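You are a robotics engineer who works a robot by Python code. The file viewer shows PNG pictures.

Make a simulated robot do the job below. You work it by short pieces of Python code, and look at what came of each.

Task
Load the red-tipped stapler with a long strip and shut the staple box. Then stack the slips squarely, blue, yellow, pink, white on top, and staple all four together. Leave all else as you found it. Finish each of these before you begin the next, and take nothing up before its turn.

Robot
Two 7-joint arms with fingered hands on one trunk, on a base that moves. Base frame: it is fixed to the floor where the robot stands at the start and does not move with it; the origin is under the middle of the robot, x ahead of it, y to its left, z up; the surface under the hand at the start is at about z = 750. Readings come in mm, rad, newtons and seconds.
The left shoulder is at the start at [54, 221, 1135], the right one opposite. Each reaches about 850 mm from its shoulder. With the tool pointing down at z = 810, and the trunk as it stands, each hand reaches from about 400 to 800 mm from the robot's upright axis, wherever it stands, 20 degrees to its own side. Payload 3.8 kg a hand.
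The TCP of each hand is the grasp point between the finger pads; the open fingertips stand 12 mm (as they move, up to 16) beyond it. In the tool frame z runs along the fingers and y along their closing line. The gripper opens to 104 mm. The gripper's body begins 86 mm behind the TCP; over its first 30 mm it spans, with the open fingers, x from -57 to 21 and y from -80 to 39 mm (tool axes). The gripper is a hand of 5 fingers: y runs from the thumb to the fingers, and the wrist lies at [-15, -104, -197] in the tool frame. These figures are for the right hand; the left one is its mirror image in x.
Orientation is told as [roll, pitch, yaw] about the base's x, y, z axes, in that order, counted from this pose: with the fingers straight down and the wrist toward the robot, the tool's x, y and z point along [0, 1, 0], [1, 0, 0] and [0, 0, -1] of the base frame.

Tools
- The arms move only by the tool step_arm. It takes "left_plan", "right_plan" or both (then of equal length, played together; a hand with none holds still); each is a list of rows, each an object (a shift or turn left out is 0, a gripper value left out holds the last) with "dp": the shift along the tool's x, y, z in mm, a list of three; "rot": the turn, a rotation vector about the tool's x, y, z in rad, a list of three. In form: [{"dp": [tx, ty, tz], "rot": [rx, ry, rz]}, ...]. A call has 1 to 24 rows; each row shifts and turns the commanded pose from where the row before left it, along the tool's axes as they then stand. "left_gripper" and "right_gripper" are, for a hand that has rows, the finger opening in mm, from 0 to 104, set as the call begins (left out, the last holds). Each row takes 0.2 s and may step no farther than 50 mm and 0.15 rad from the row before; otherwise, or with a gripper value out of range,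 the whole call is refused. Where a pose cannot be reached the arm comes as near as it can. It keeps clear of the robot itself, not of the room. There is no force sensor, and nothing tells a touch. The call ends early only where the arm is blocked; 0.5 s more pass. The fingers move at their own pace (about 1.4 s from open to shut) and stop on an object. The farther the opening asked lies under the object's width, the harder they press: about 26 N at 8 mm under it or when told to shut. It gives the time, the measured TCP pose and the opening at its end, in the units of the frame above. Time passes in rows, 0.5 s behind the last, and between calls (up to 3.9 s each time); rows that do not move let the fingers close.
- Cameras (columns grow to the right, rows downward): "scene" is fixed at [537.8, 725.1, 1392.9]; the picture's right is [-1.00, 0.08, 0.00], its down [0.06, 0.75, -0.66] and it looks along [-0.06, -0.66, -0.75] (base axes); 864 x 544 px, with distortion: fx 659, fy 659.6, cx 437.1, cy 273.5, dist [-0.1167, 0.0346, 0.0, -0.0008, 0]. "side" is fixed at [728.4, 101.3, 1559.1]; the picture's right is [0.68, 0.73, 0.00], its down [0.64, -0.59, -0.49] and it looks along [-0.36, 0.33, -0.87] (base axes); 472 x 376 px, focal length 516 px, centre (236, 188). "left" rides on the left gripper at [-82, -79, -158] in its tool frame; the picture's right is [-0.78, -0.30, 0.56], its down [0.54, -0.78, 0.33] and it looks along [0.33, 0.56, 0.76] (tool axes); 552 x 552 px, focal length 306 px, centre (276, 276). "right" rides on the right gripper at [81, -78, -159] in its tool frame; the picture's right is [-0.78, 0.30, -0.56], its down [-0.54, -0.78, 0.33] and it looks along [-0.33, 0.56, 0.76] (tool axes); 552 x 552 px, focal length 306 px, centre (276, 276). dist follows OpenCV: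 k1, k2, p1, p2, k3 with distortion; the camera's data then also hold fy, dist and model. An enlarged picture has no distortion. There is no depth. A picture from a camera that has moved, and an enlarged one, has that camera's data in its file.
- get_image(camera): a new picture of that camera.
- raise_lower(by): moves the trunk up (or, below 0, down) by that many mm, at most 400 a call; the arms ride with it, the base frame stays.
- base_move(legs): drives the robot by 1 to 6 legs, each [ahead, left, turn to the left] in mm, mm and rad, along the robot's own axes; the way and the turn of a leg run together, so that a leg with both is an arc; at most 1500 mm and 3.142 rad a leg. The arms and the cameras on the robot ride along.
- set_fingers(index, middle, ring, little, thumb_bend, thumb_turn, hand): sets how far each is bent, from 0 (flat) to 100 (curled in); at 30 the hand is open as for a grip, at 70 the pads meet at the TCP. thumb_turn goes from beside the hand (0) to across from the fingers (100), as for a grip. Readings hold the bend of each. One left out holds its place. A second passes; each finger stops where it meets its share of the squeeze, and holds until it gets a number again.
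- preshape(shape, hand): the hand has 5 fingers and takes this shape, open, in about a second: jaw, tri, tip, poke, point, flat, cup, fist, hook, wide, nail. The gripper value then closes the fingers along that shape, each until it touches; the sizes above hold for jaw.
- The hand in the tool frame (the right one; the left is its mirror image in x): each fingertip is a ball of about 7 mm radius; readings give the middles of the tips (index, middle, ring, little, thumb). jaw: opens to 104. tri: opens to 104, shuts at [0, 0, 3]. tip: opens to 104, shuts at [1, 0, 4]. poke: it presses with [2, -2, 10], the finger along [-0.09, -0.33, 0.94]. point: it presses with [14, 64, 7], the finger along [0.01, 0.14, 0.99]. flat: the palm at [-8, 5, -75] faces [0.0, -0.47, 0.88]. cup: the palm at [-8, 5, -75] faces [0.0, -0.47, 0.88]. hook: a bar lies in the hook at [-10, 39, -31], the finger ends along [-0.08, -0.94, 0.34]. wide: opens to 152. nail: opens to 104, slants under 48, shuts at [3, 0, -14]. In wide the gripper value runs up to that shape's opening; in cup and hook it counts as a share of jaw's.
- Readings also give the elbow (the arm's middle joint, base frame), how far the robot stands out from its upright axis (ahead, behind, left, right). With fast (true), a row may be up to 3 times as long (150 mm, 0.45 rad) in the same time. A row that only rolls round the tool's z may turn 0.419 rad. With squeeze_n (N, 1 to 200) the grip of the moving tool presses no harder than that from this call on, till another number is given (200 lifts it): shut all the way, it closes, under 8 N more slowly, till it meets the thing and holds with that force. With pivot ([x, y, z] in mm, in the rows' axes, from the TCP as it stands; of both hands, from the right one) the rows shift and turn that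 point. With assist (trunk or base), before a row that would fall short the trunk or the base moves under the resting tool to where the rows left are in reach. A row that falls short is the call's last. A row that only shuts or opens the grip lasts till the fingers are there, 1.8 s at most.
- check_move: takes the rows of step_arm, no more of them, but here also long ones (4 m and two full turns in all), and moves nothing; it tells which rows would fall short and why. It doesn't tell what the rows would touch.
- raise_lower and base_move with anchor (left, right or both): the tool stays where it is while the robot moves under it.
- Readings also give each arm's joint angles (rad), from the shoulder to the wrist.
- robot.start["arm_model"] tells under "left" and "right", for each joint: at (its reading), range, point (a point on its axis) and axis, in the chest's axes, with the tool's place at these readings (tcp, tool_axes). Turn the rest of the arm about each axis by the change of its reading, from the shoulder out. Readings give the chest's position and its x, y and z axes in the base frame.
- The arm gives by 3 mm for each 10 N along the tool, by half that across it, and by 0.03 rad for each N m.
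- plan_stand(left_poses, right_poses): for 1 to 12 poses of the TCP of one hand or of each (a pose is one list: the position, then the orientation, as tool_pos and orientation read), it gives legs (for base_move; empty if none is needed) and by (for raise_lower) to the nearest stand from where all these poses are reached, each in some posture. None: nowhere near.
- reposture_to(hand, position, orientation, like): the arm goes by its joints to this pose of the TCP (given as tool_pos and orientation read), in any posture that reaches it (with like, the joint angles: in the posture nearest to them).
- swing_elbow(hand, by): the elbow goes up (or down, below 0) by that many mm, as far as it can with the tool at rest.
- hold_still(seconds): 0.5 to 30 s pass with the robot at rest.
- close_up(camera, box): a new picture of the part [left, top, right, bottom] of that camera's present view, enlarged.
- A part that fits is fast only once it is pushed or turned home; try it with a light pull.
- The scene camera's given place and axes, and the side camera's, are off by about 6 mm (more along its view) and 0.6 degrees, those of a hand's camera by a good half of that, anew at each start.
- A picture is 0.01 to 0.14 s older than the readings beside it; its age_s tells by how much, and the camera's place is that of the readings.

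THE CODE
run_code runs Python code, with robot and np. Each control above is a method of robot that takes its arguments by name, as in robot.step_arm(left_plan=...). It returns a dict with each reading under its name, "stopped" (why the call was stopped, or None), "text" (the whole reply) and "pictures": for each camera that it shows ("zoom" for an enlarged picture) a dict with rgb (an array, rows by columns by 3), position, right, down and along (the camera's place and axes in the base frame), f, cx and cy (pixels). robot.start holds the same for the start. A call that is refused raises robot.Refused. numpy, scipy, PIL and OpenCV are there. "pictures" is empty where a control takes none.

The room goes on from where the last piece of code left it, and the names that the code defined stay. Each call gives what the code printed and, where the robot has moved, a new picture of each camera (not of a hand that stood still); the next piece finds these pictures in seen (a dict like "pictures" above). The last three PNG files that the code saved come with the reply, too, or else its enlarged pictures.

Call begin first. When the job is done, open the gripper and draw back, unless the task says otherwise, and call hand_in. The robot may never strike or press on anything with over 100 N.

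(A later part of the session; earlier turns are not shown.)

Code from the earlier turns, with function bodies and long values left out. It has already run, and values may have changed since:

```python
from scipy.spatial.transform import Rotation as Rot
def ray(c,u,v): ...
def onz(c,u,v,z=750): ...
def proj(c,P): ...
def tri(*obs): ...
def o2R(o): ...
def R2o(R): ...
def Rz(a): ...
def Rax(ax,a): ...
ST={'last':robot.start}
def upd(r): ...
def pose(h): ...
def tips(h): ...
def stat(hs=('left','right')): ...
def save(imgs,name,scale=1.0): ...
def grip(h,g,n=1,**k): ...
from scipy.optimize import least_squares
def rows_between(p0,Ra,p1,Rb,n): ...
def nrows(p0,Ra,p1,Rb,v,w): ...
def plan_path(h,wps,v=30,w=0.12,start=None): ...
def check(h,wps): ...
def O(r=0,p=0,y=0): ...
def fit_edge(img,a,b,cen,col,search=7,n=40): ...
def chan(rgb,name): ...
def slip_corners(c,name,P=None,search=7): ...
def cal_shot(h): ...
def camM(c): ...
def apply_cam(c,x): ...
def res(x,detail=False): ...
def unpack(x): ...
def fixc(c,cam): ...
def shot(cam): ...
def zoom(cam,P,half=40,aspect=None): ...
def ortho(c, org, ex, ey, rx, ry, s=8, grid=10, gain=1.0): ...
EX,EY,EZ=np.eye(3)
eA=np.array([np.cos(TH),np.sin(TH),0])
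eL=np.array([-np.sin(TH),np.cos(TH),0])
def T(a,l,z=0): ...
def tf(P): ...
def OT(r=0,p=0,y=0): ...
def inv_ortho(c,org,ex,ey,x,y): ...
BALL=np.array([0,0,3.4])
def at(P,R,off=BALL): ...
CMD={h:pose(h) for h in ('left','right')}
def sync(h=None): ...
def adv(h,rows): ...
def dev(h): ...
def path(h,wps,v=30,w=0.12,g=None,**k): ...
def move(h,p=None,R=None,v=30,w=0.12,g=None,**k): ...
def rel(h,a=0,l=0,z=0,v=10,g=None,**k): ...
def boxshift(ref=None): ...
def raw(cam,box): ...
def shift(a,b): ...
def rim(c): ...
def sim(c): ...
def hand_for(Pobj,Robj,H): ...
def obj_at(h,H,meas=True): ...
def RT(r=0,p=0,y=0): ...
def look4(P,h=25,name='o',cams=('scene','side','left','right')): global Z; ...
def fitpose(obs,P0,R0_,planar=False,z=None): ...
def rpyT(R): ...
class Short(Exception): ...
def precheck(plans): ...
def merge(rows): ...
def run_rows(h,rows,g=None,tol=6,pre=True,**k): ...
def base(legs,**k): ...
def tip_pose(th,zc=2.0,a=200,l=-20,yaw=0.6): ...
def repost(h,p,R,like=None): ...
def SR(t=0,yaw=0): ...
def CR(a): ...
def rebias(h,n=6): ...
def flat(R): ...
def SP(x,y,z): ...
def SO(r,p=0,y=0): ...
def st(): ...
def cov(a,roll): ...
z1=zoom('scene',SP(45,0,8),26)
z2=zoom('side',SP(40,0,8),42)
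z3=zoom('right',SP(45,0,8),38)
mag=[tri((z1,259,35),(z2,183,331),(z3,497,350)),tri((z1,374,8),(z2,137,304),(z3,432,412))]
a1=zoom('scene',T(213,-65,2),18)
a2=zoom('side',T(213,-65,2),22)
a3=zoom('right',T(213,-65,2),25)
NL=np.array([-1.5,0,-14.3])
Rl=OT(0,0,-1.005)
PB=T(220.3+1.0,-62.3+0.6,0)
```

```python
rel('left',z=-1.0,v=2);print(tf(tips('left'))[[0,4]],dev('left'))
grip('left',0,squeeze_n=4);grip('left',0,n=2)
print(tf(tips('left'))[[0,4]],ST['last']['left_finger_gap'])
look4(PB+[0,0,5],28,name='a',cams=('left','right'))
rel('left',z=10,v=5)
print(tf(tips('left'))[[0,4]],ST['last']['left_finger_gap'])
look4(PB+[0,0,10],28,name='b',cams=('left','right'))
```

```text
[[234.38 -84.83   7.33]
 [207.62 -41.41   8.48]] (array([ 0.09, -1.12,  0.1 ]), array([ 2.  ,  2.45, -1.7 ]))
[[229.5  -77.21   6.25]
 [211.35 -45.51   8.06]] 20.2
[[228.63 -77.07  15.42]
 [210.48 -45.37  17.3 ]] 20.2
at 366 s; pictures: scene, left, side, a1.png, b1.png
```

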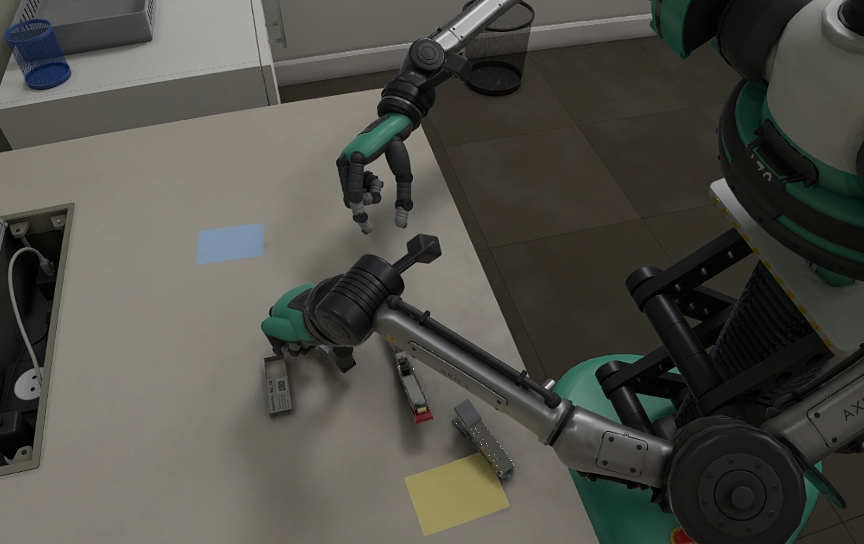

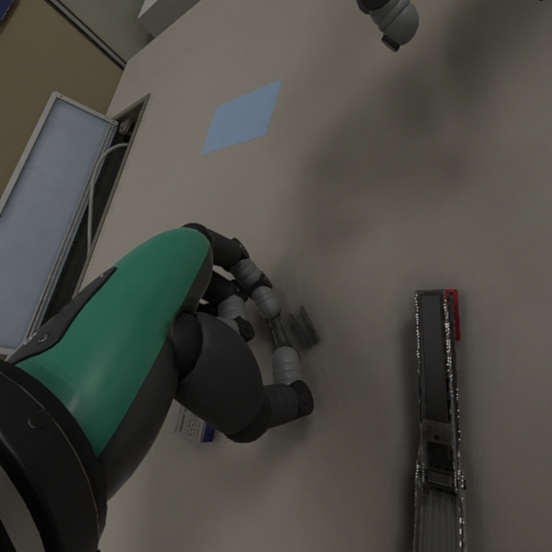

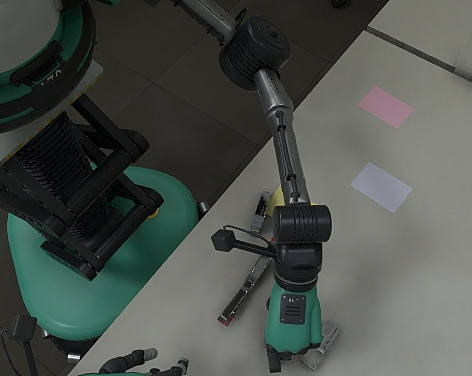

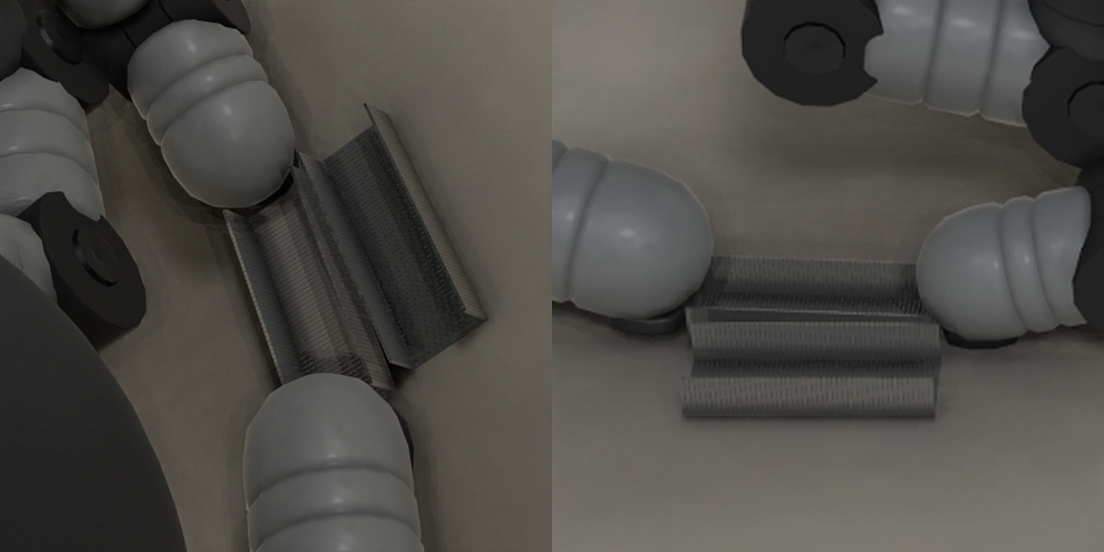

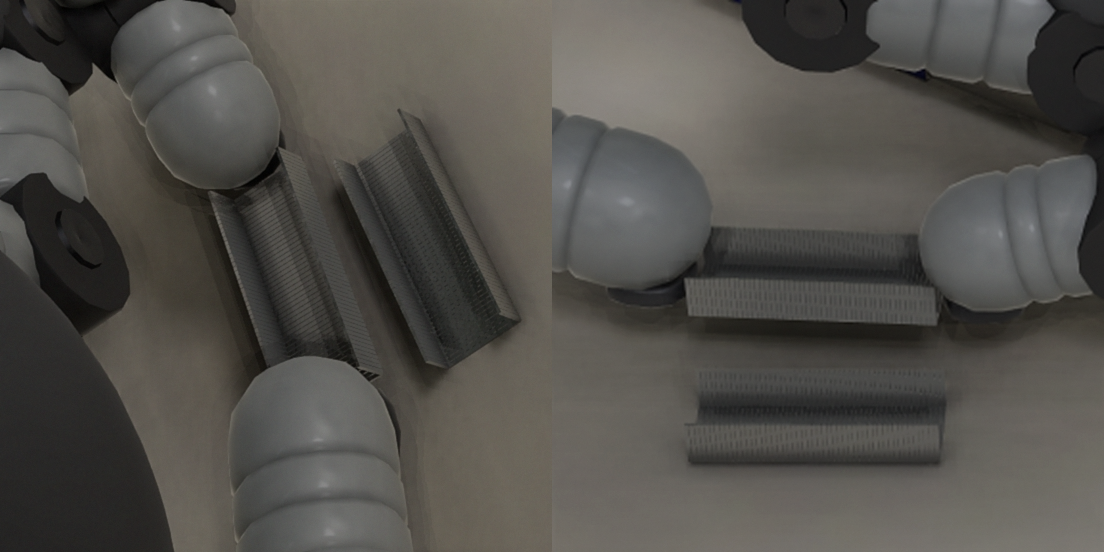

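```python
sw,sl,sh=4.6,12.45,4.8
# strip frame: origin at the middle of the crown's outer face, x across, y along, z = outward normal of the crown (legs at z=-sh)
Lc,Rc=Z['left'],Z['right'];p,Rh=CMD['left']
Pst0=T(220.3,-62.3,10);Rst0=Rh.copy()
P1,R1,e=fitpose([(Rc,(-sw,-sl,-sh),133,279),(Rc,(-sw,sl,-sh),383,289),(Rc,(-sw,-sl,0),136,316),(Rc,(-sw,sl,0),384,325),(Rc,(sw,-sl,-sh),158,227),(Rc,(sw,sl,-sh),366,235),(Lc,(-sw,sl,-sh),280,149),(Lc,(-sw,sl,0),302,160),(Lc,(-sw,-sl,0),379,375),(Lc,(sw,sl,-sh),208,192)],Pst0,Rst0)
HT=(Rh.T@(P1-p),Rh.T@R1);print(tf(P1),HT[0],Rot.from_matrix(HT[1]).as_rotvec(),e)
def frame(y,z): y=np.array(y,float);z=np.array(z,float);return np.c_[np.cross(y,z),y,z]
for phi in (0.5,0.8):
    Rs=frame(np.cos(phi)*eA+np.sin(phi)*EZ,-eL);Ps=T(190,-20,140)
    Rr_=frame(np.cos(phi-np.pi/2)*eA+np.sin(phi-np.pi/2)*EZ,eL)
    pl,Rl=hand_for(Ps,Rs,HT)
    print(phi,tf(pl+Rl@[15,-104,-197]),tf(Ps+Rr_@[-15,-104,-197]))
    print(check('left',[(T(200,-20,120),OT(-0.5,0,0)),(pl,Rl)])[:180])
    print(check('right',[(T(190,-120,140),OT(1.0,0.3,0)),(Ps-60*eL,Rr_),(Ps-5*eL,Rr_)])[:180])
```

```text
[219.34 -61.41   8.79] [-3.   -1.3  -5.59] [-0.    0.02  0.01] 2.248437960363821
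0.5 [109.82 171.1   72.46] [ 126.98 -217.    224.08]
every row is in reach
left fingertips at the last pose, as now bent (base frame): [[603.0, 322.0, 899.0], [585.0, 359.0, 878.0], [589.0, 368.0, 863.0], [593.0, 373.0, 852.0], [572.
right hand would fall short: row 3 (row 3: the arm would meet the other arm; short by 6.0 mm and 0.0 rad; the last pose is in reach with the trunk moved by -50.0 mm; with assist th
0.8 [133.36 171.1   51.78] [ 104.94 -217.    201.7 ]
every row is in reach
left fingertips at the last pose, as now bent (base frame): [[600.0, 322.0, 903.0], [588.0, 360.0, 880.0], [597.0, 369.0, 867.0], [604.0, 375.0, 858.0], [576.
every row is in reach
right fingertips at the last pose, as now bent (base frame): [[606.0, 312.0, 872.0], [589.0, 257.0, 885.0], [578.0, 247.0, 876.0], [571.0, 238.0, 868.0], [572
at 366 s; pictures: scene, side
```

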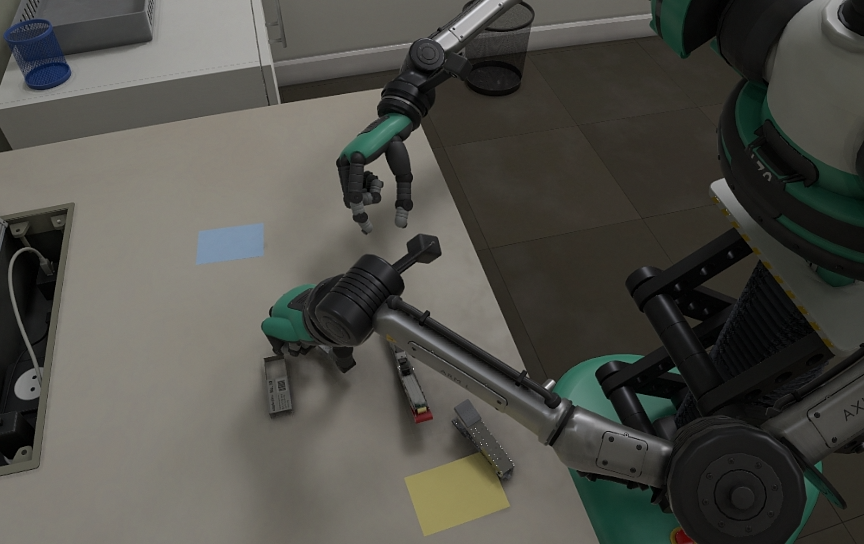

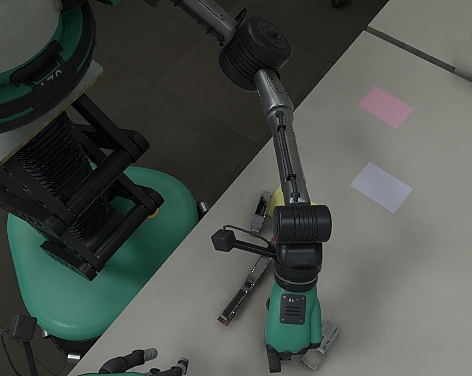

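```python
phi=0.4
Rs=frame(np.cos(phi)*eA+np.sin(phi)*EZ,-eL);Ps=T(200,-20,145)
Rr_=frame(np.cos(phi-np.pi/2)*eA+np.sin(phi-np.pi/2)*EZ,eL)
move('right',T(170,-220,130),OT(0.7,0,0.2),v=20)
rel('left',z=40,v=8)
move('left',T(205,-20,130),OT(-0.5,0,0),v=12,w=0.08)
move('left',*hand_for(Ps,Rs,HT),v=12,w=0.08)
path('right',[(T(200,-140,145),OT(1.1,0.3,0)),(at(Ps-70*eL,Rr_),Rr_)],v=20,g=22)
move('right',at(Ps-25*eL,Rr_),Rr_,v=10)
stat()
look4(Ps-8*eL,26)
```

```text
left [602.9, 306.7, 893.7] [-1.593, -0.388, 0.178] gap 19.7 nail [72.0, 98.0, 100.0, 100.0, 50.0, 100.0] q [0.536, 0.215, -0.351, 1.555, 2.03, -0.616, -0.318] elb [154.4, 525.9, 798.3]
right [604.1, 284.7, 895.9] [1.566, 1.169, 0.181] gap 20.8 tip [61.0, 93.0, 95.0, 96.0, 62.0, 100.0] q [1.223, 0.878, -1.037, 1.67, 1.871, -0.89, 1.836] elb [351.2, -148.9, 964.0]
base [18.8, 222.4, 0.181] chest [58.2, 230.7, 1077.3] t 380.6
at 381 s; pictures: scene, right, left, side, o1.png, o2.png
```

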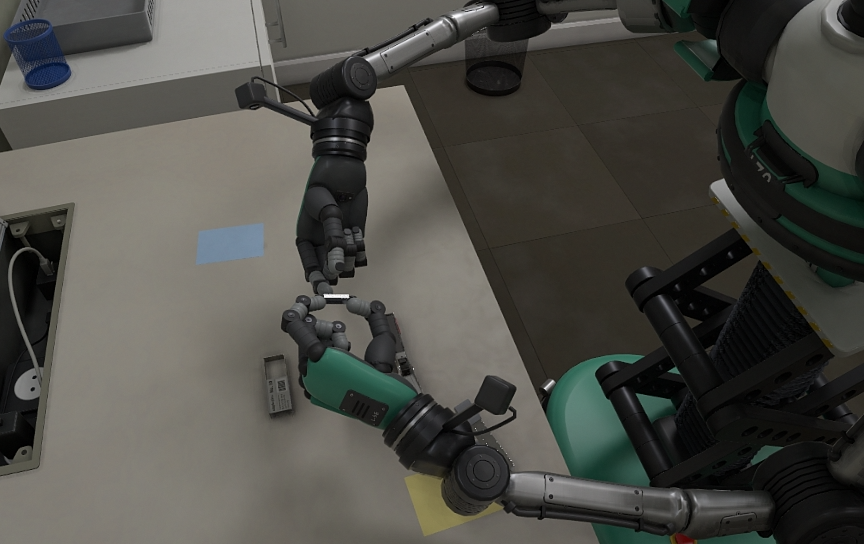

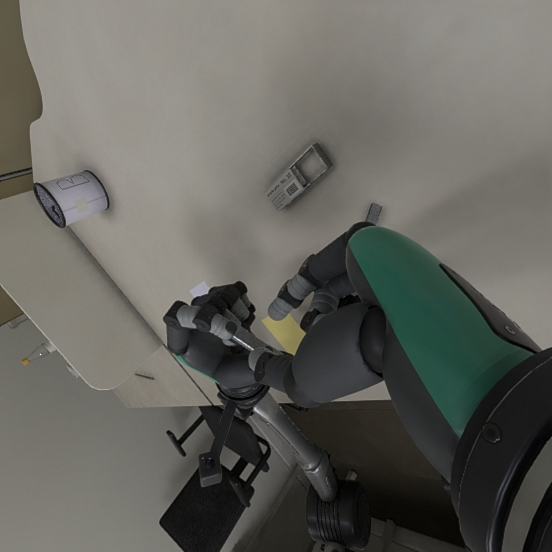

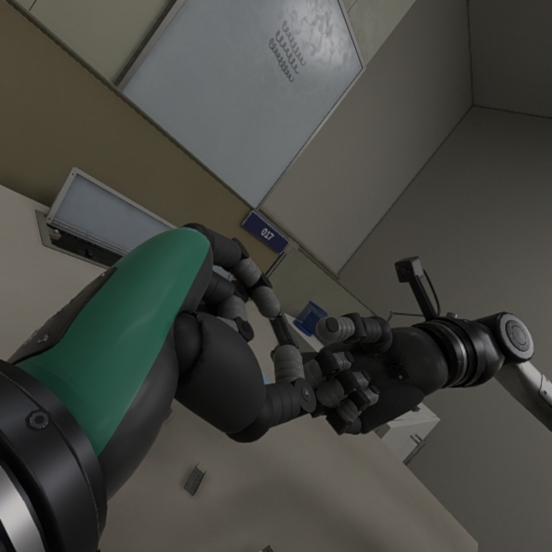

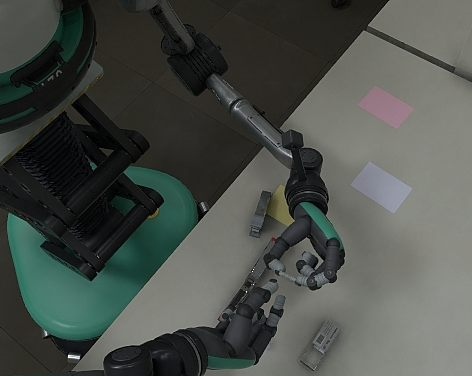

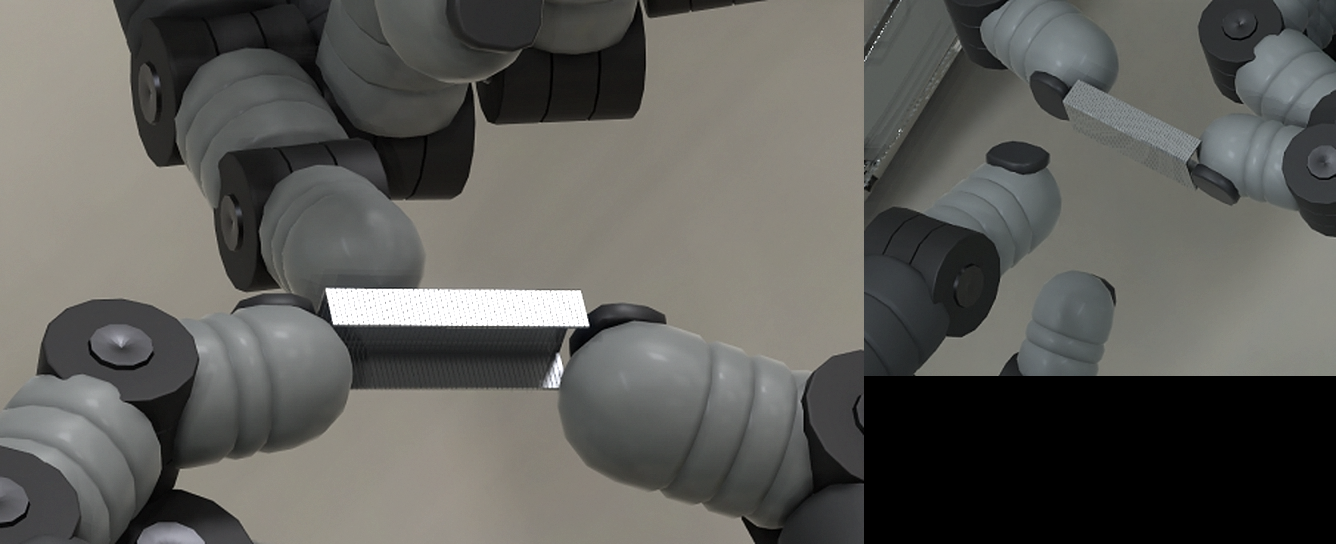

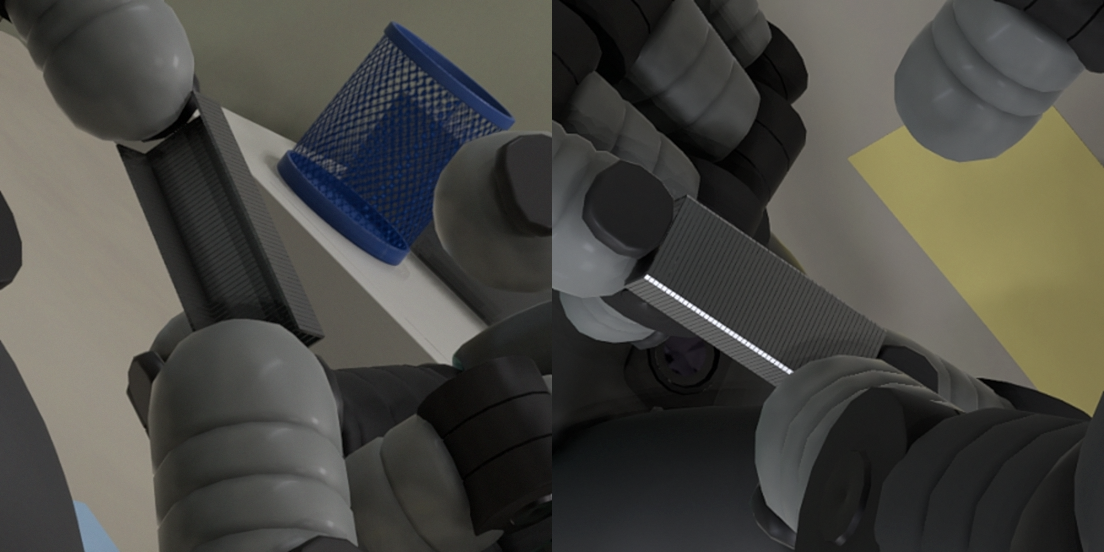

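```python
S,D,Lc,Rc=Z['scene'],Z['side'],Z['left'],Z['right']
obs=[(S,(-sw,sl,0),326,288),(S,(-sw,-sl,0),581,290),(S,(-sw,sl,-sh),333,325),(S,(-sw,-sl,-sh),588,327),(S,(sw,-sl,-sh),562,388),(D,(-sw,-sl,0),199,103),(D,(-sw,-sl,-sh),213,82),(D,(-sw,sl,0),322,162),(D,(-sw,sl,-sh),337,140),(D,(sw,sl,0),331,190)]
P1,R1,e=fitpose(obs,Ps,Rs);print(Rs.T@(P1-Ps),Rot.from_matrix(Rs.T@R1).as_rotvec(),e)
print('dims',[np.linalg.norm(tri((S,*a),(D,*b))[0]-tri((S,*c),(D,*d))[0]) for a,b,c,d in [((326,288),(322,162),(581,290),(199,103)),((326,288),(322,162),(333,325),(337,140))]])
ix,e1=tri((S,350,240),(D,210,309),(Rc,412,88));th,e2=tri((S,455,0),(D,150,208),(Lc,508,212),(Rc,290,440))
print(R1.T@(ix-P1),e1,R1.T@(th-P1),e2,[R1.T@(t-P1) for t in tips('right')[[0,4]]])
print(R1.T@(CMD['right'][0]+CMD['right'][1]@BALL-P1))
```

```text
[-2.01  0.96 -0.01] [-0.03 -0.02 -0.05] 0.4290067357758757
dims [np.float64(24.997864264147378), np.float64(4.6535175671073405)]
[17.21  0.59 24.28] [0.59 0.83 0.86] [-16.66  -1.68  25.37] [0.95 0.19 0.91 0.42] [array([19.55, -1.14, 23.6 ]), array([-16.79,  -2.86,  25.21])]
[ 2.65 -1.65 24.91]
at 381 s; pictures: none, as the robot has not moved
```

```python
Rr_=frame(R1[:,0],-R1[:,2])
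bc=CMD['right'][0]+CMD['right'][1]@BALL
move('right',at(bc+R1@[-0.8,0.9,-23.3],Rr_),Rr_,v=4)
print([R1.T@(t-P1) for t in tips('right')[[0,4]]])
look4(P1,22)
```

```text
[array([20.19, -0.57,  0.95]), array([-16.21,  -0.17,   1.81])]
at 382 s; pictures: scene, right, side, o1.png, o2.png
```

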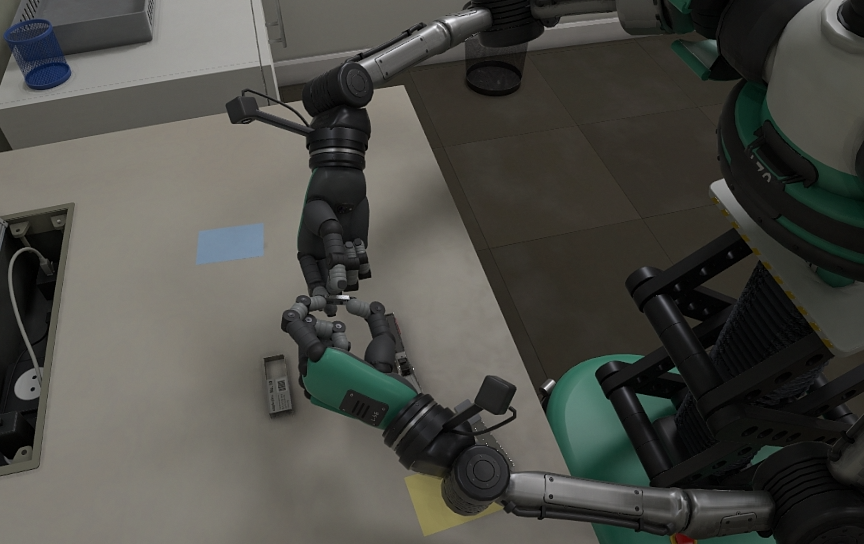

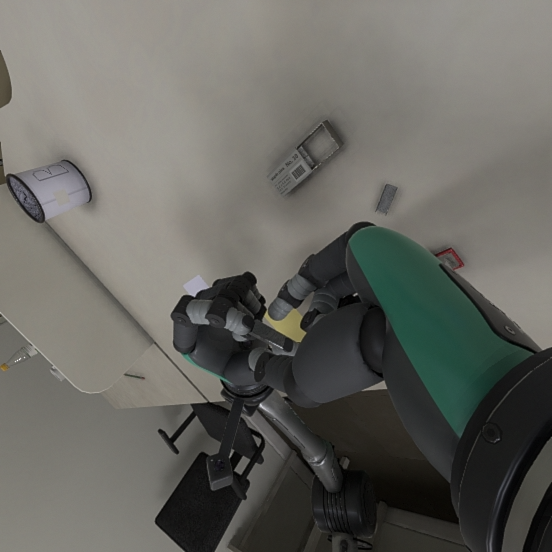

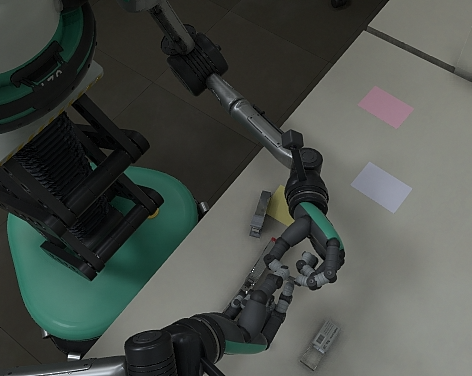

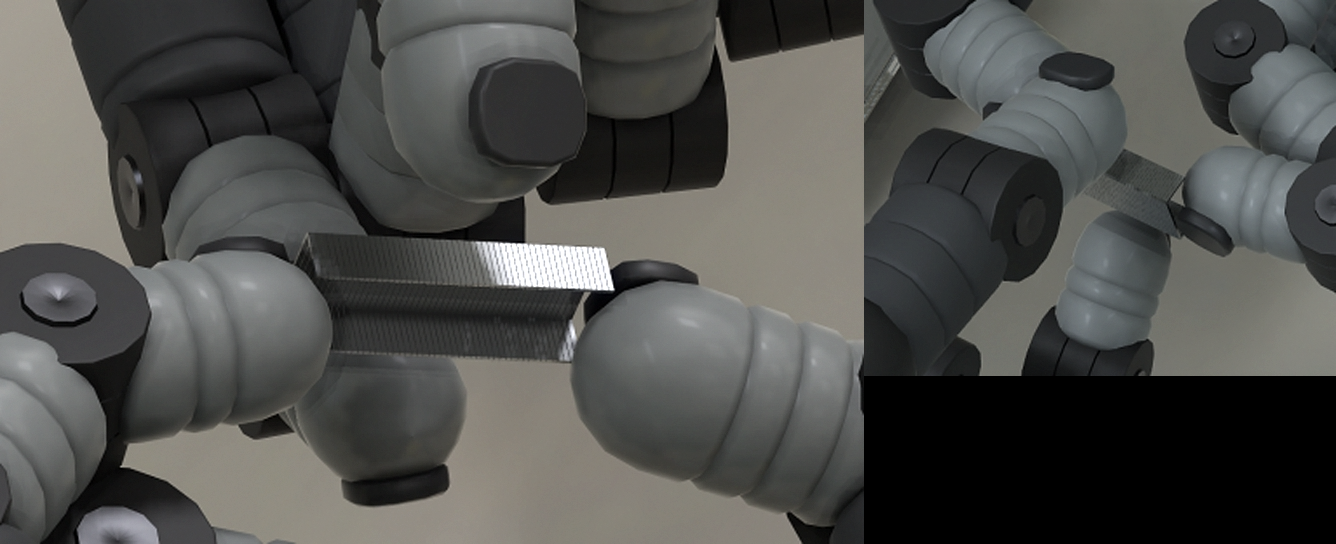

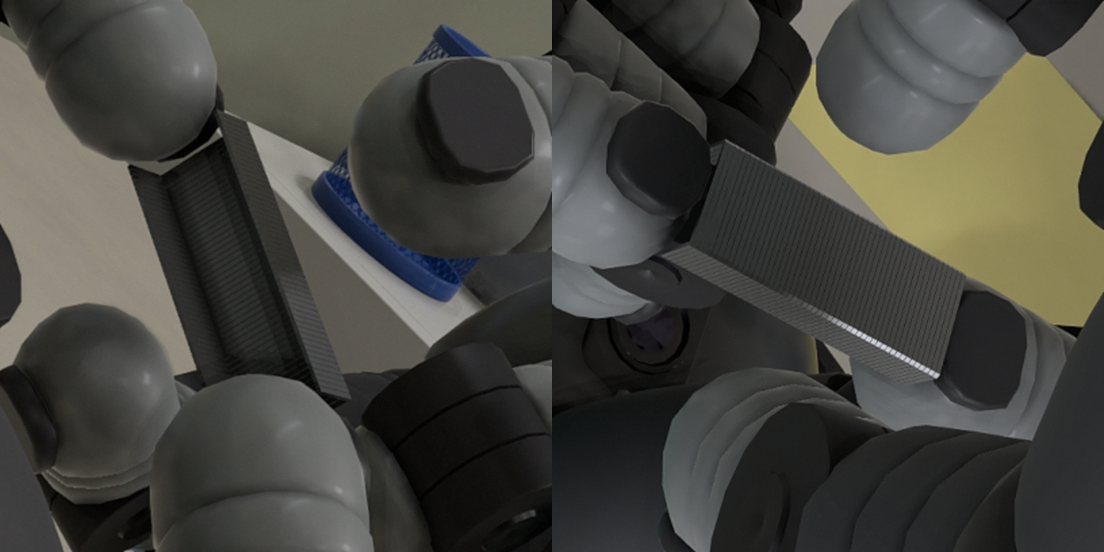

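```python
S,D,Lc,Rc=Z['scene'],Z['side'],Z['left'],Z['right']
def rebase(c,obs,P,R):
    # shift a hand camera so that known model points fall on their pixels
    def f(x):
        d=dict(c);d['position']=c['position']+x
        return np.r_[np.concatenate([proj(d,P+R@np.array(X))-[u,v] for X,u,v in obs]),x*0.5]
    s=least_squares(f,np.zeros(3));d=dict(c);d['position']=c['position']+s.x;return d,s.x,np.abs(s.fun).max()
P1,R1,e=fitpose([(S,(-sw,sl,0),310,233),(S,(-sw,-sl,0),604,248),(S,(-sw,-sl,-sh),613,291),(S,(sw,-sl,-sh),573,362),(D,(-sw,sl,0),306,202),(D,(-sw,sl,-sh),321,178),(D,(sw,sl,0),314,236)],P1,R1);print(Rs.T@(P1-Ps),e)
L2,x,e=rebase(Lc,[((sw,sl,-sh),129,166),((-sw,sl,-sh),221,110),((-sw,sl,0),248,123),((-sw,-sl,0),348,399)],P1,R1);print(x,e)
R2,x,e=rebase(Rc,[((sw,sl,0),173,142),((-sw,sl,0),138,243),((sw,-sl,0),414,274),((-sw,-sl,0),387,378)],P1,R1);print(x,e)
ix,e1=tri((S,380,402),(D,253,263),(L2,93,385),(R2,343,75));th,e2=tri((S,485,102),(D,206,134),(L2,455,160),(R2,203,460))
print(R1.T@(ix-P1),e1,R1.T@(th-P1),e2)
```

```text
[-1.53  0.55 -0.3 ] 0.5335931993389872
[-1.48  0.2   1.14] 6.279186620532073
[-0.17 -0.52  1.45] 2.4734135418599124
[17.53 -0.11  0.69] [0.14 0.81 0.47 0.57] [-18.42   1.75   3.19] [0.79 0.6  0.62 0.89]
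at 382 s; pictures: none, as the robot has not moved
```

```python
bc=CMD['right'][0]+CMD['right'][1]@BALL
Rr_=Rax(R1[:,1],-0.05)@CMD['right'][1]
move('right',at(bc+R1@[0,-0.5,-1.1],Rr_),Rr_,v=4)
grip('right',0,squeeze_n=3);grip('right',0,n=3)
print([R1.T@(t-P1) for t in tips('right')[[0,4]]],ST['last']['right_finger_gap'],ST['last']['left_finger_gap'])
look4(P1,22)
```

```text
[array([ 7.2 ,  0.05, -0.35]), array([-5.38, -1.08,  1.37])] 1.1 20.8
at 385 s; pictures: scene, right, side, o1.png, o2.png
```

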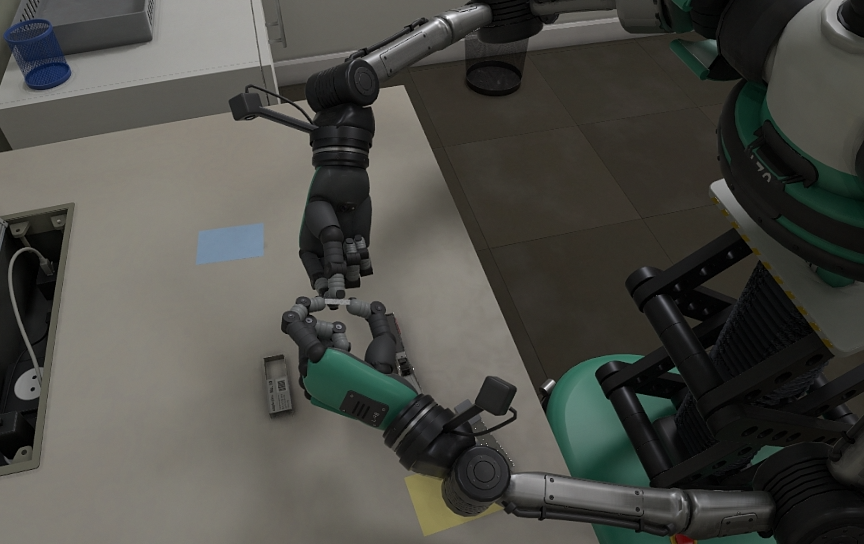

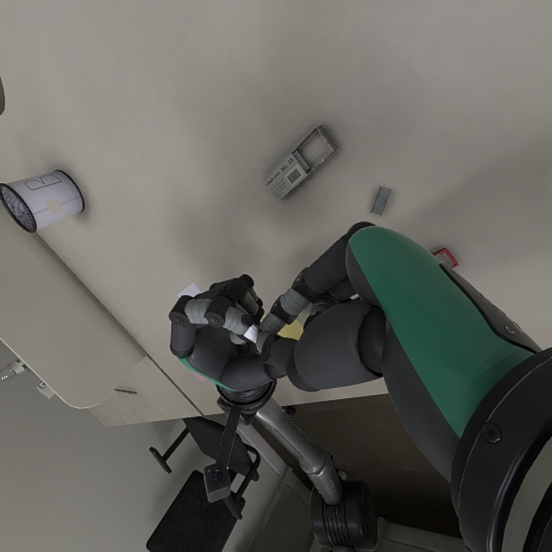

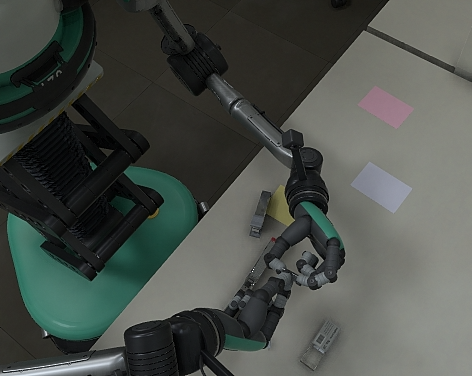

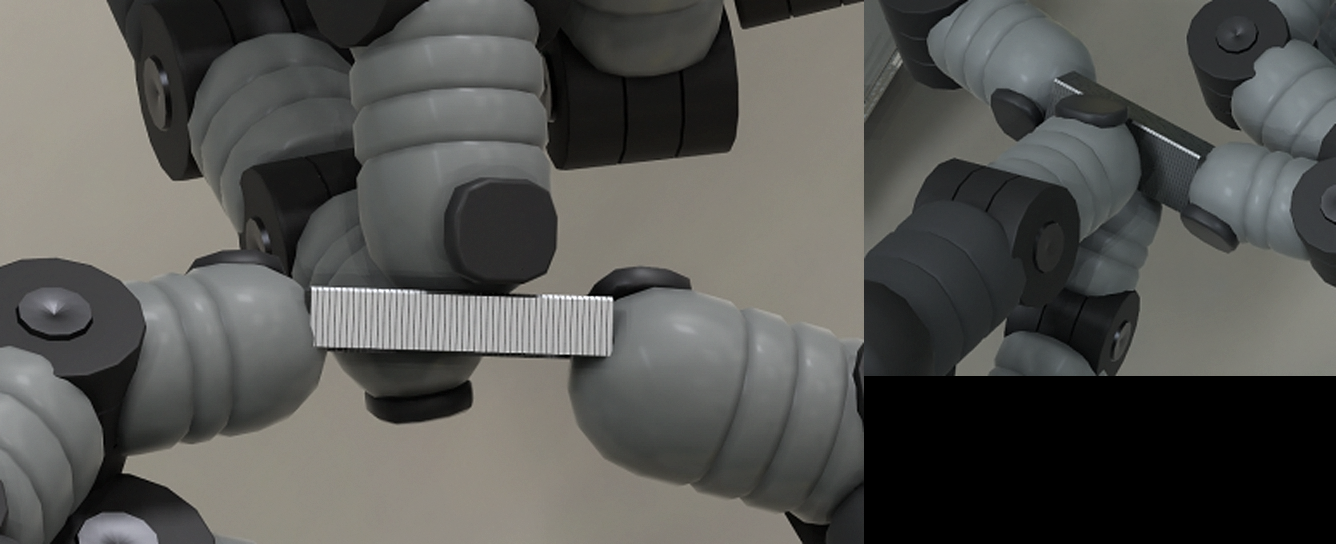

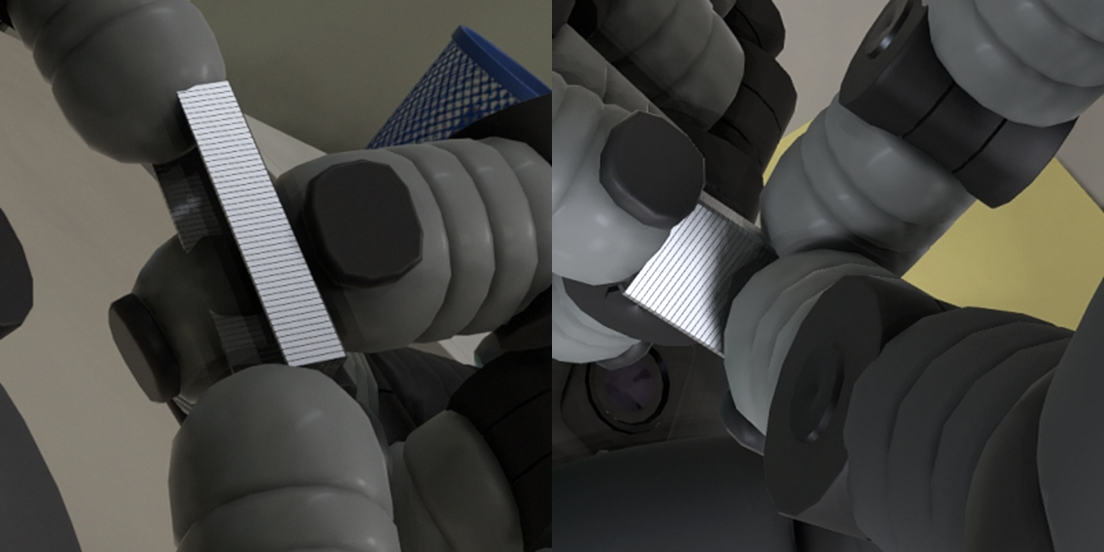

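```python
grip('right',22)
move('right',CMD['right'][0]+R1@[0,0,22],v=4)
print(ST['last']['left_finger_gap'])
look4(P1,22)
```

```text
19.8
at 389 s; pictures: scene, right, side, o1.png, o2.png
```

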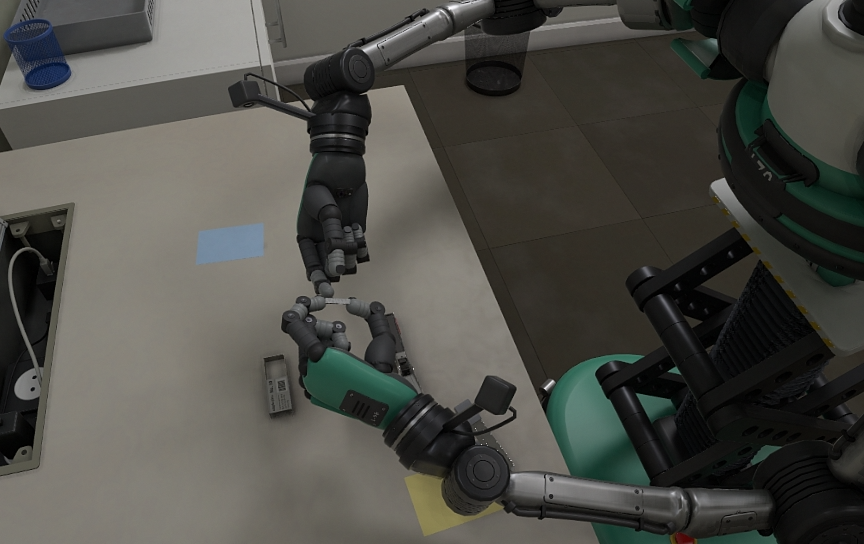

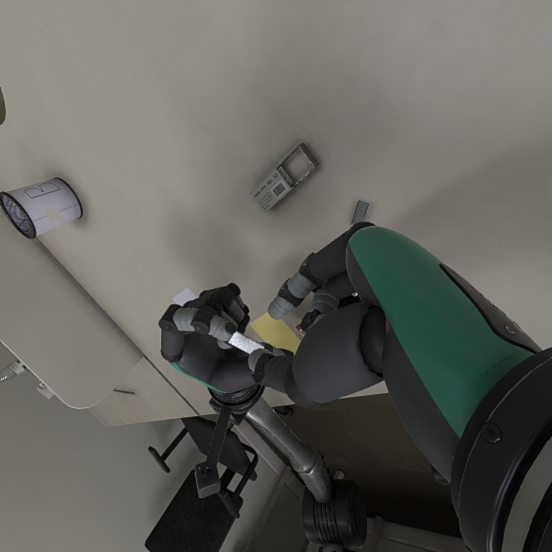

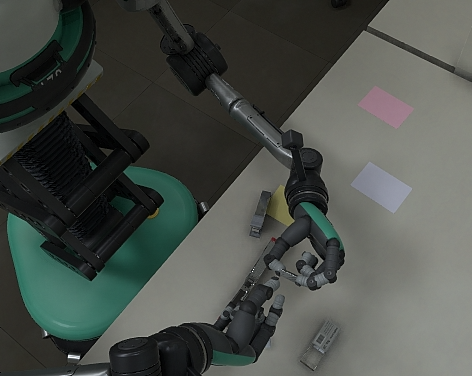

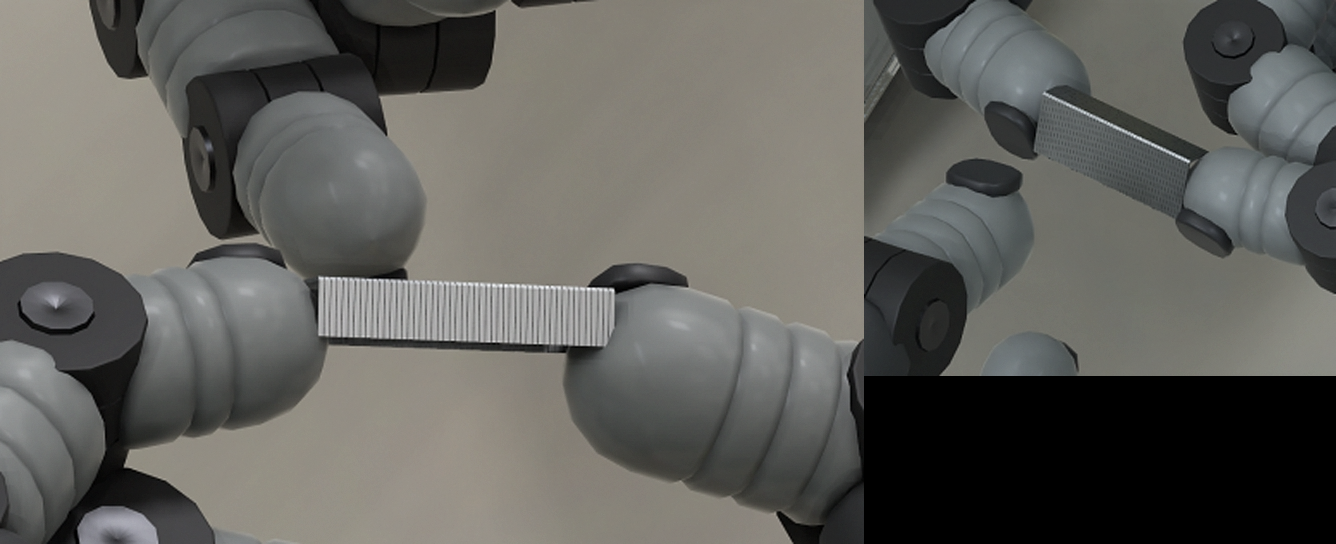

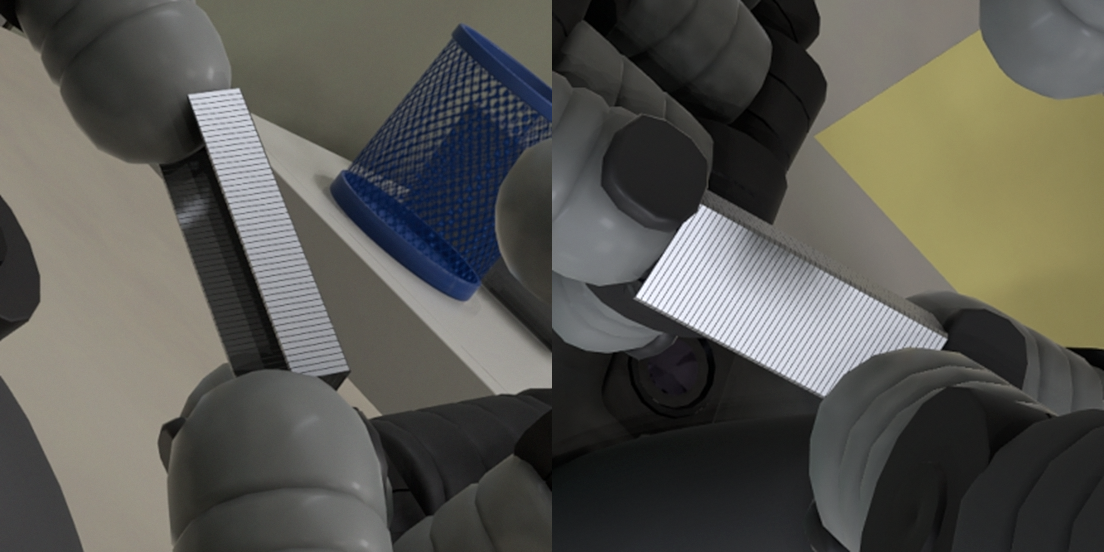

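```python
S,D,Lc,Rc=Z['scene'],Z['side'],Z['left'],Z['right']
obs=[(S,(-sw,sl,0),319,276),(S,(-sw,-sl,0),615,289),(S,(-sw,sl,-sh),318,336),(S,(-sw,-sl,-sh),613,347),(D,(-sw,-sl,0),178,93),(D,(-sw,-sl,-sh),197,84),(D,(-sw,sl,0),326,165),(D,(-sw,sl,-sh),343,153),(D,(sw,-sl,0),172,152),(D,(sw,sl,0),314,219)]
P2,R2_,e=fitpose(obs,P1,R1@Rax([0,1,0],-0.6));print(Rs.T@(P2-Ps),Rot.from_matrix(Rs.T@R2_).as_rotvec(),e)
print([R2_.T@(t-P2) for t in tips('left')[[0,4]]])
p,Rh=CMD['left'];HT=(Rh.T@(P2-p),Rh.T@R2_)
grip('left',0,squeeze_n=6)
move('right',CMD['right'][0]-40*eL,v=15)
phi=0.5
Rs=frame(np.cos(phi)*eA+np.sin(phi)*EZ,-eL);Ps=T(205,-5,85)
pl,Rl=hand_for(Ps,Rs,HT);print(tf(pl+Rl@[15,-104,-197]),tf(pl+Rl@[58,0,-70]))
Rr_=frame(Rs[:,0],-Rs[:,2]);print(tf(Ps+Rr_@[-58,45,-70]),tf(Ps+Rr_@[-58,30,-30]))
```

```text
[-3.66  0.49 -3.85] [-0.02 -0.6  -0.02] 0.41685585732386476
[array([ 1.6 , 16.78, -4.44]), array([  1.17, -18.37,  -7.26])]
[ 76.92 166.07 110.5 ] [217.22  81.04  67.16]
[175.67 -75.    17.7 ] [168.48 -35.    30.87]
at 391 s; pictures: scene, right, side
```

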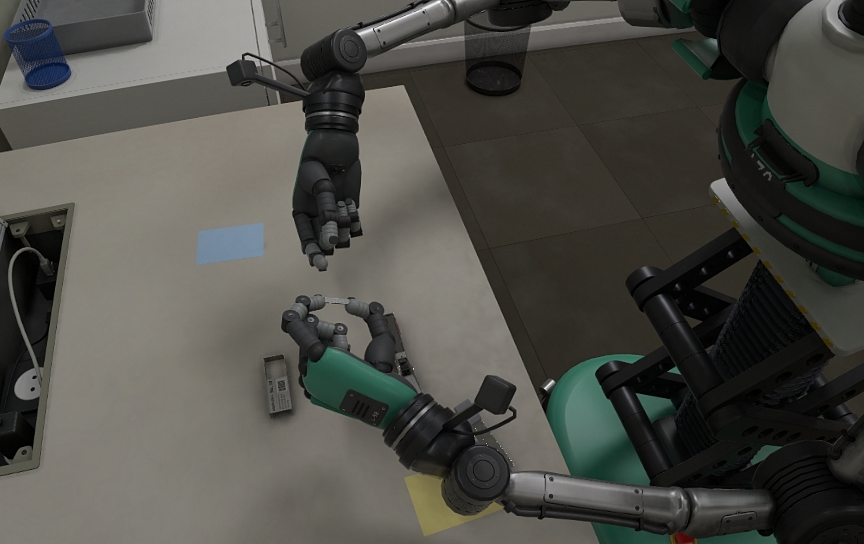

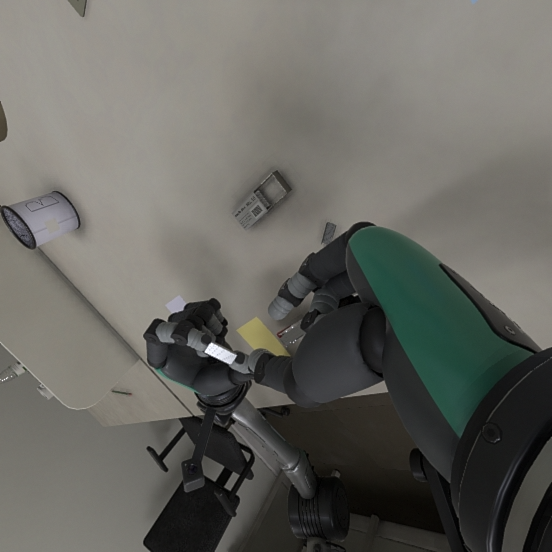

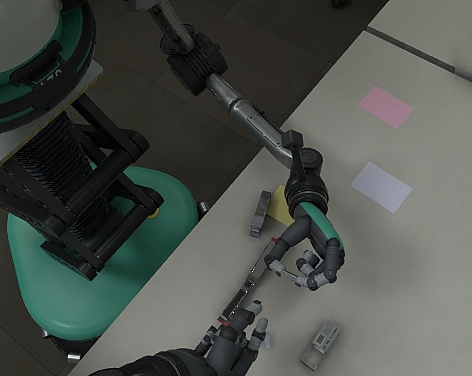

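```python
Ps=T(210,-10,105)
move('left',*hand_for(Ps,Rs,HT),v=8,w=0.06)
move('right',at(Ps-45*eL,Rr_),Rr_,v=15)
move('right',at(Ps-13*eL,Rr_),Rr_,v=8)
look4(Ps-4*eL,24)
```

```text
at 396 s; pictures: scene, right, left, side, o1.png, o2.png
```

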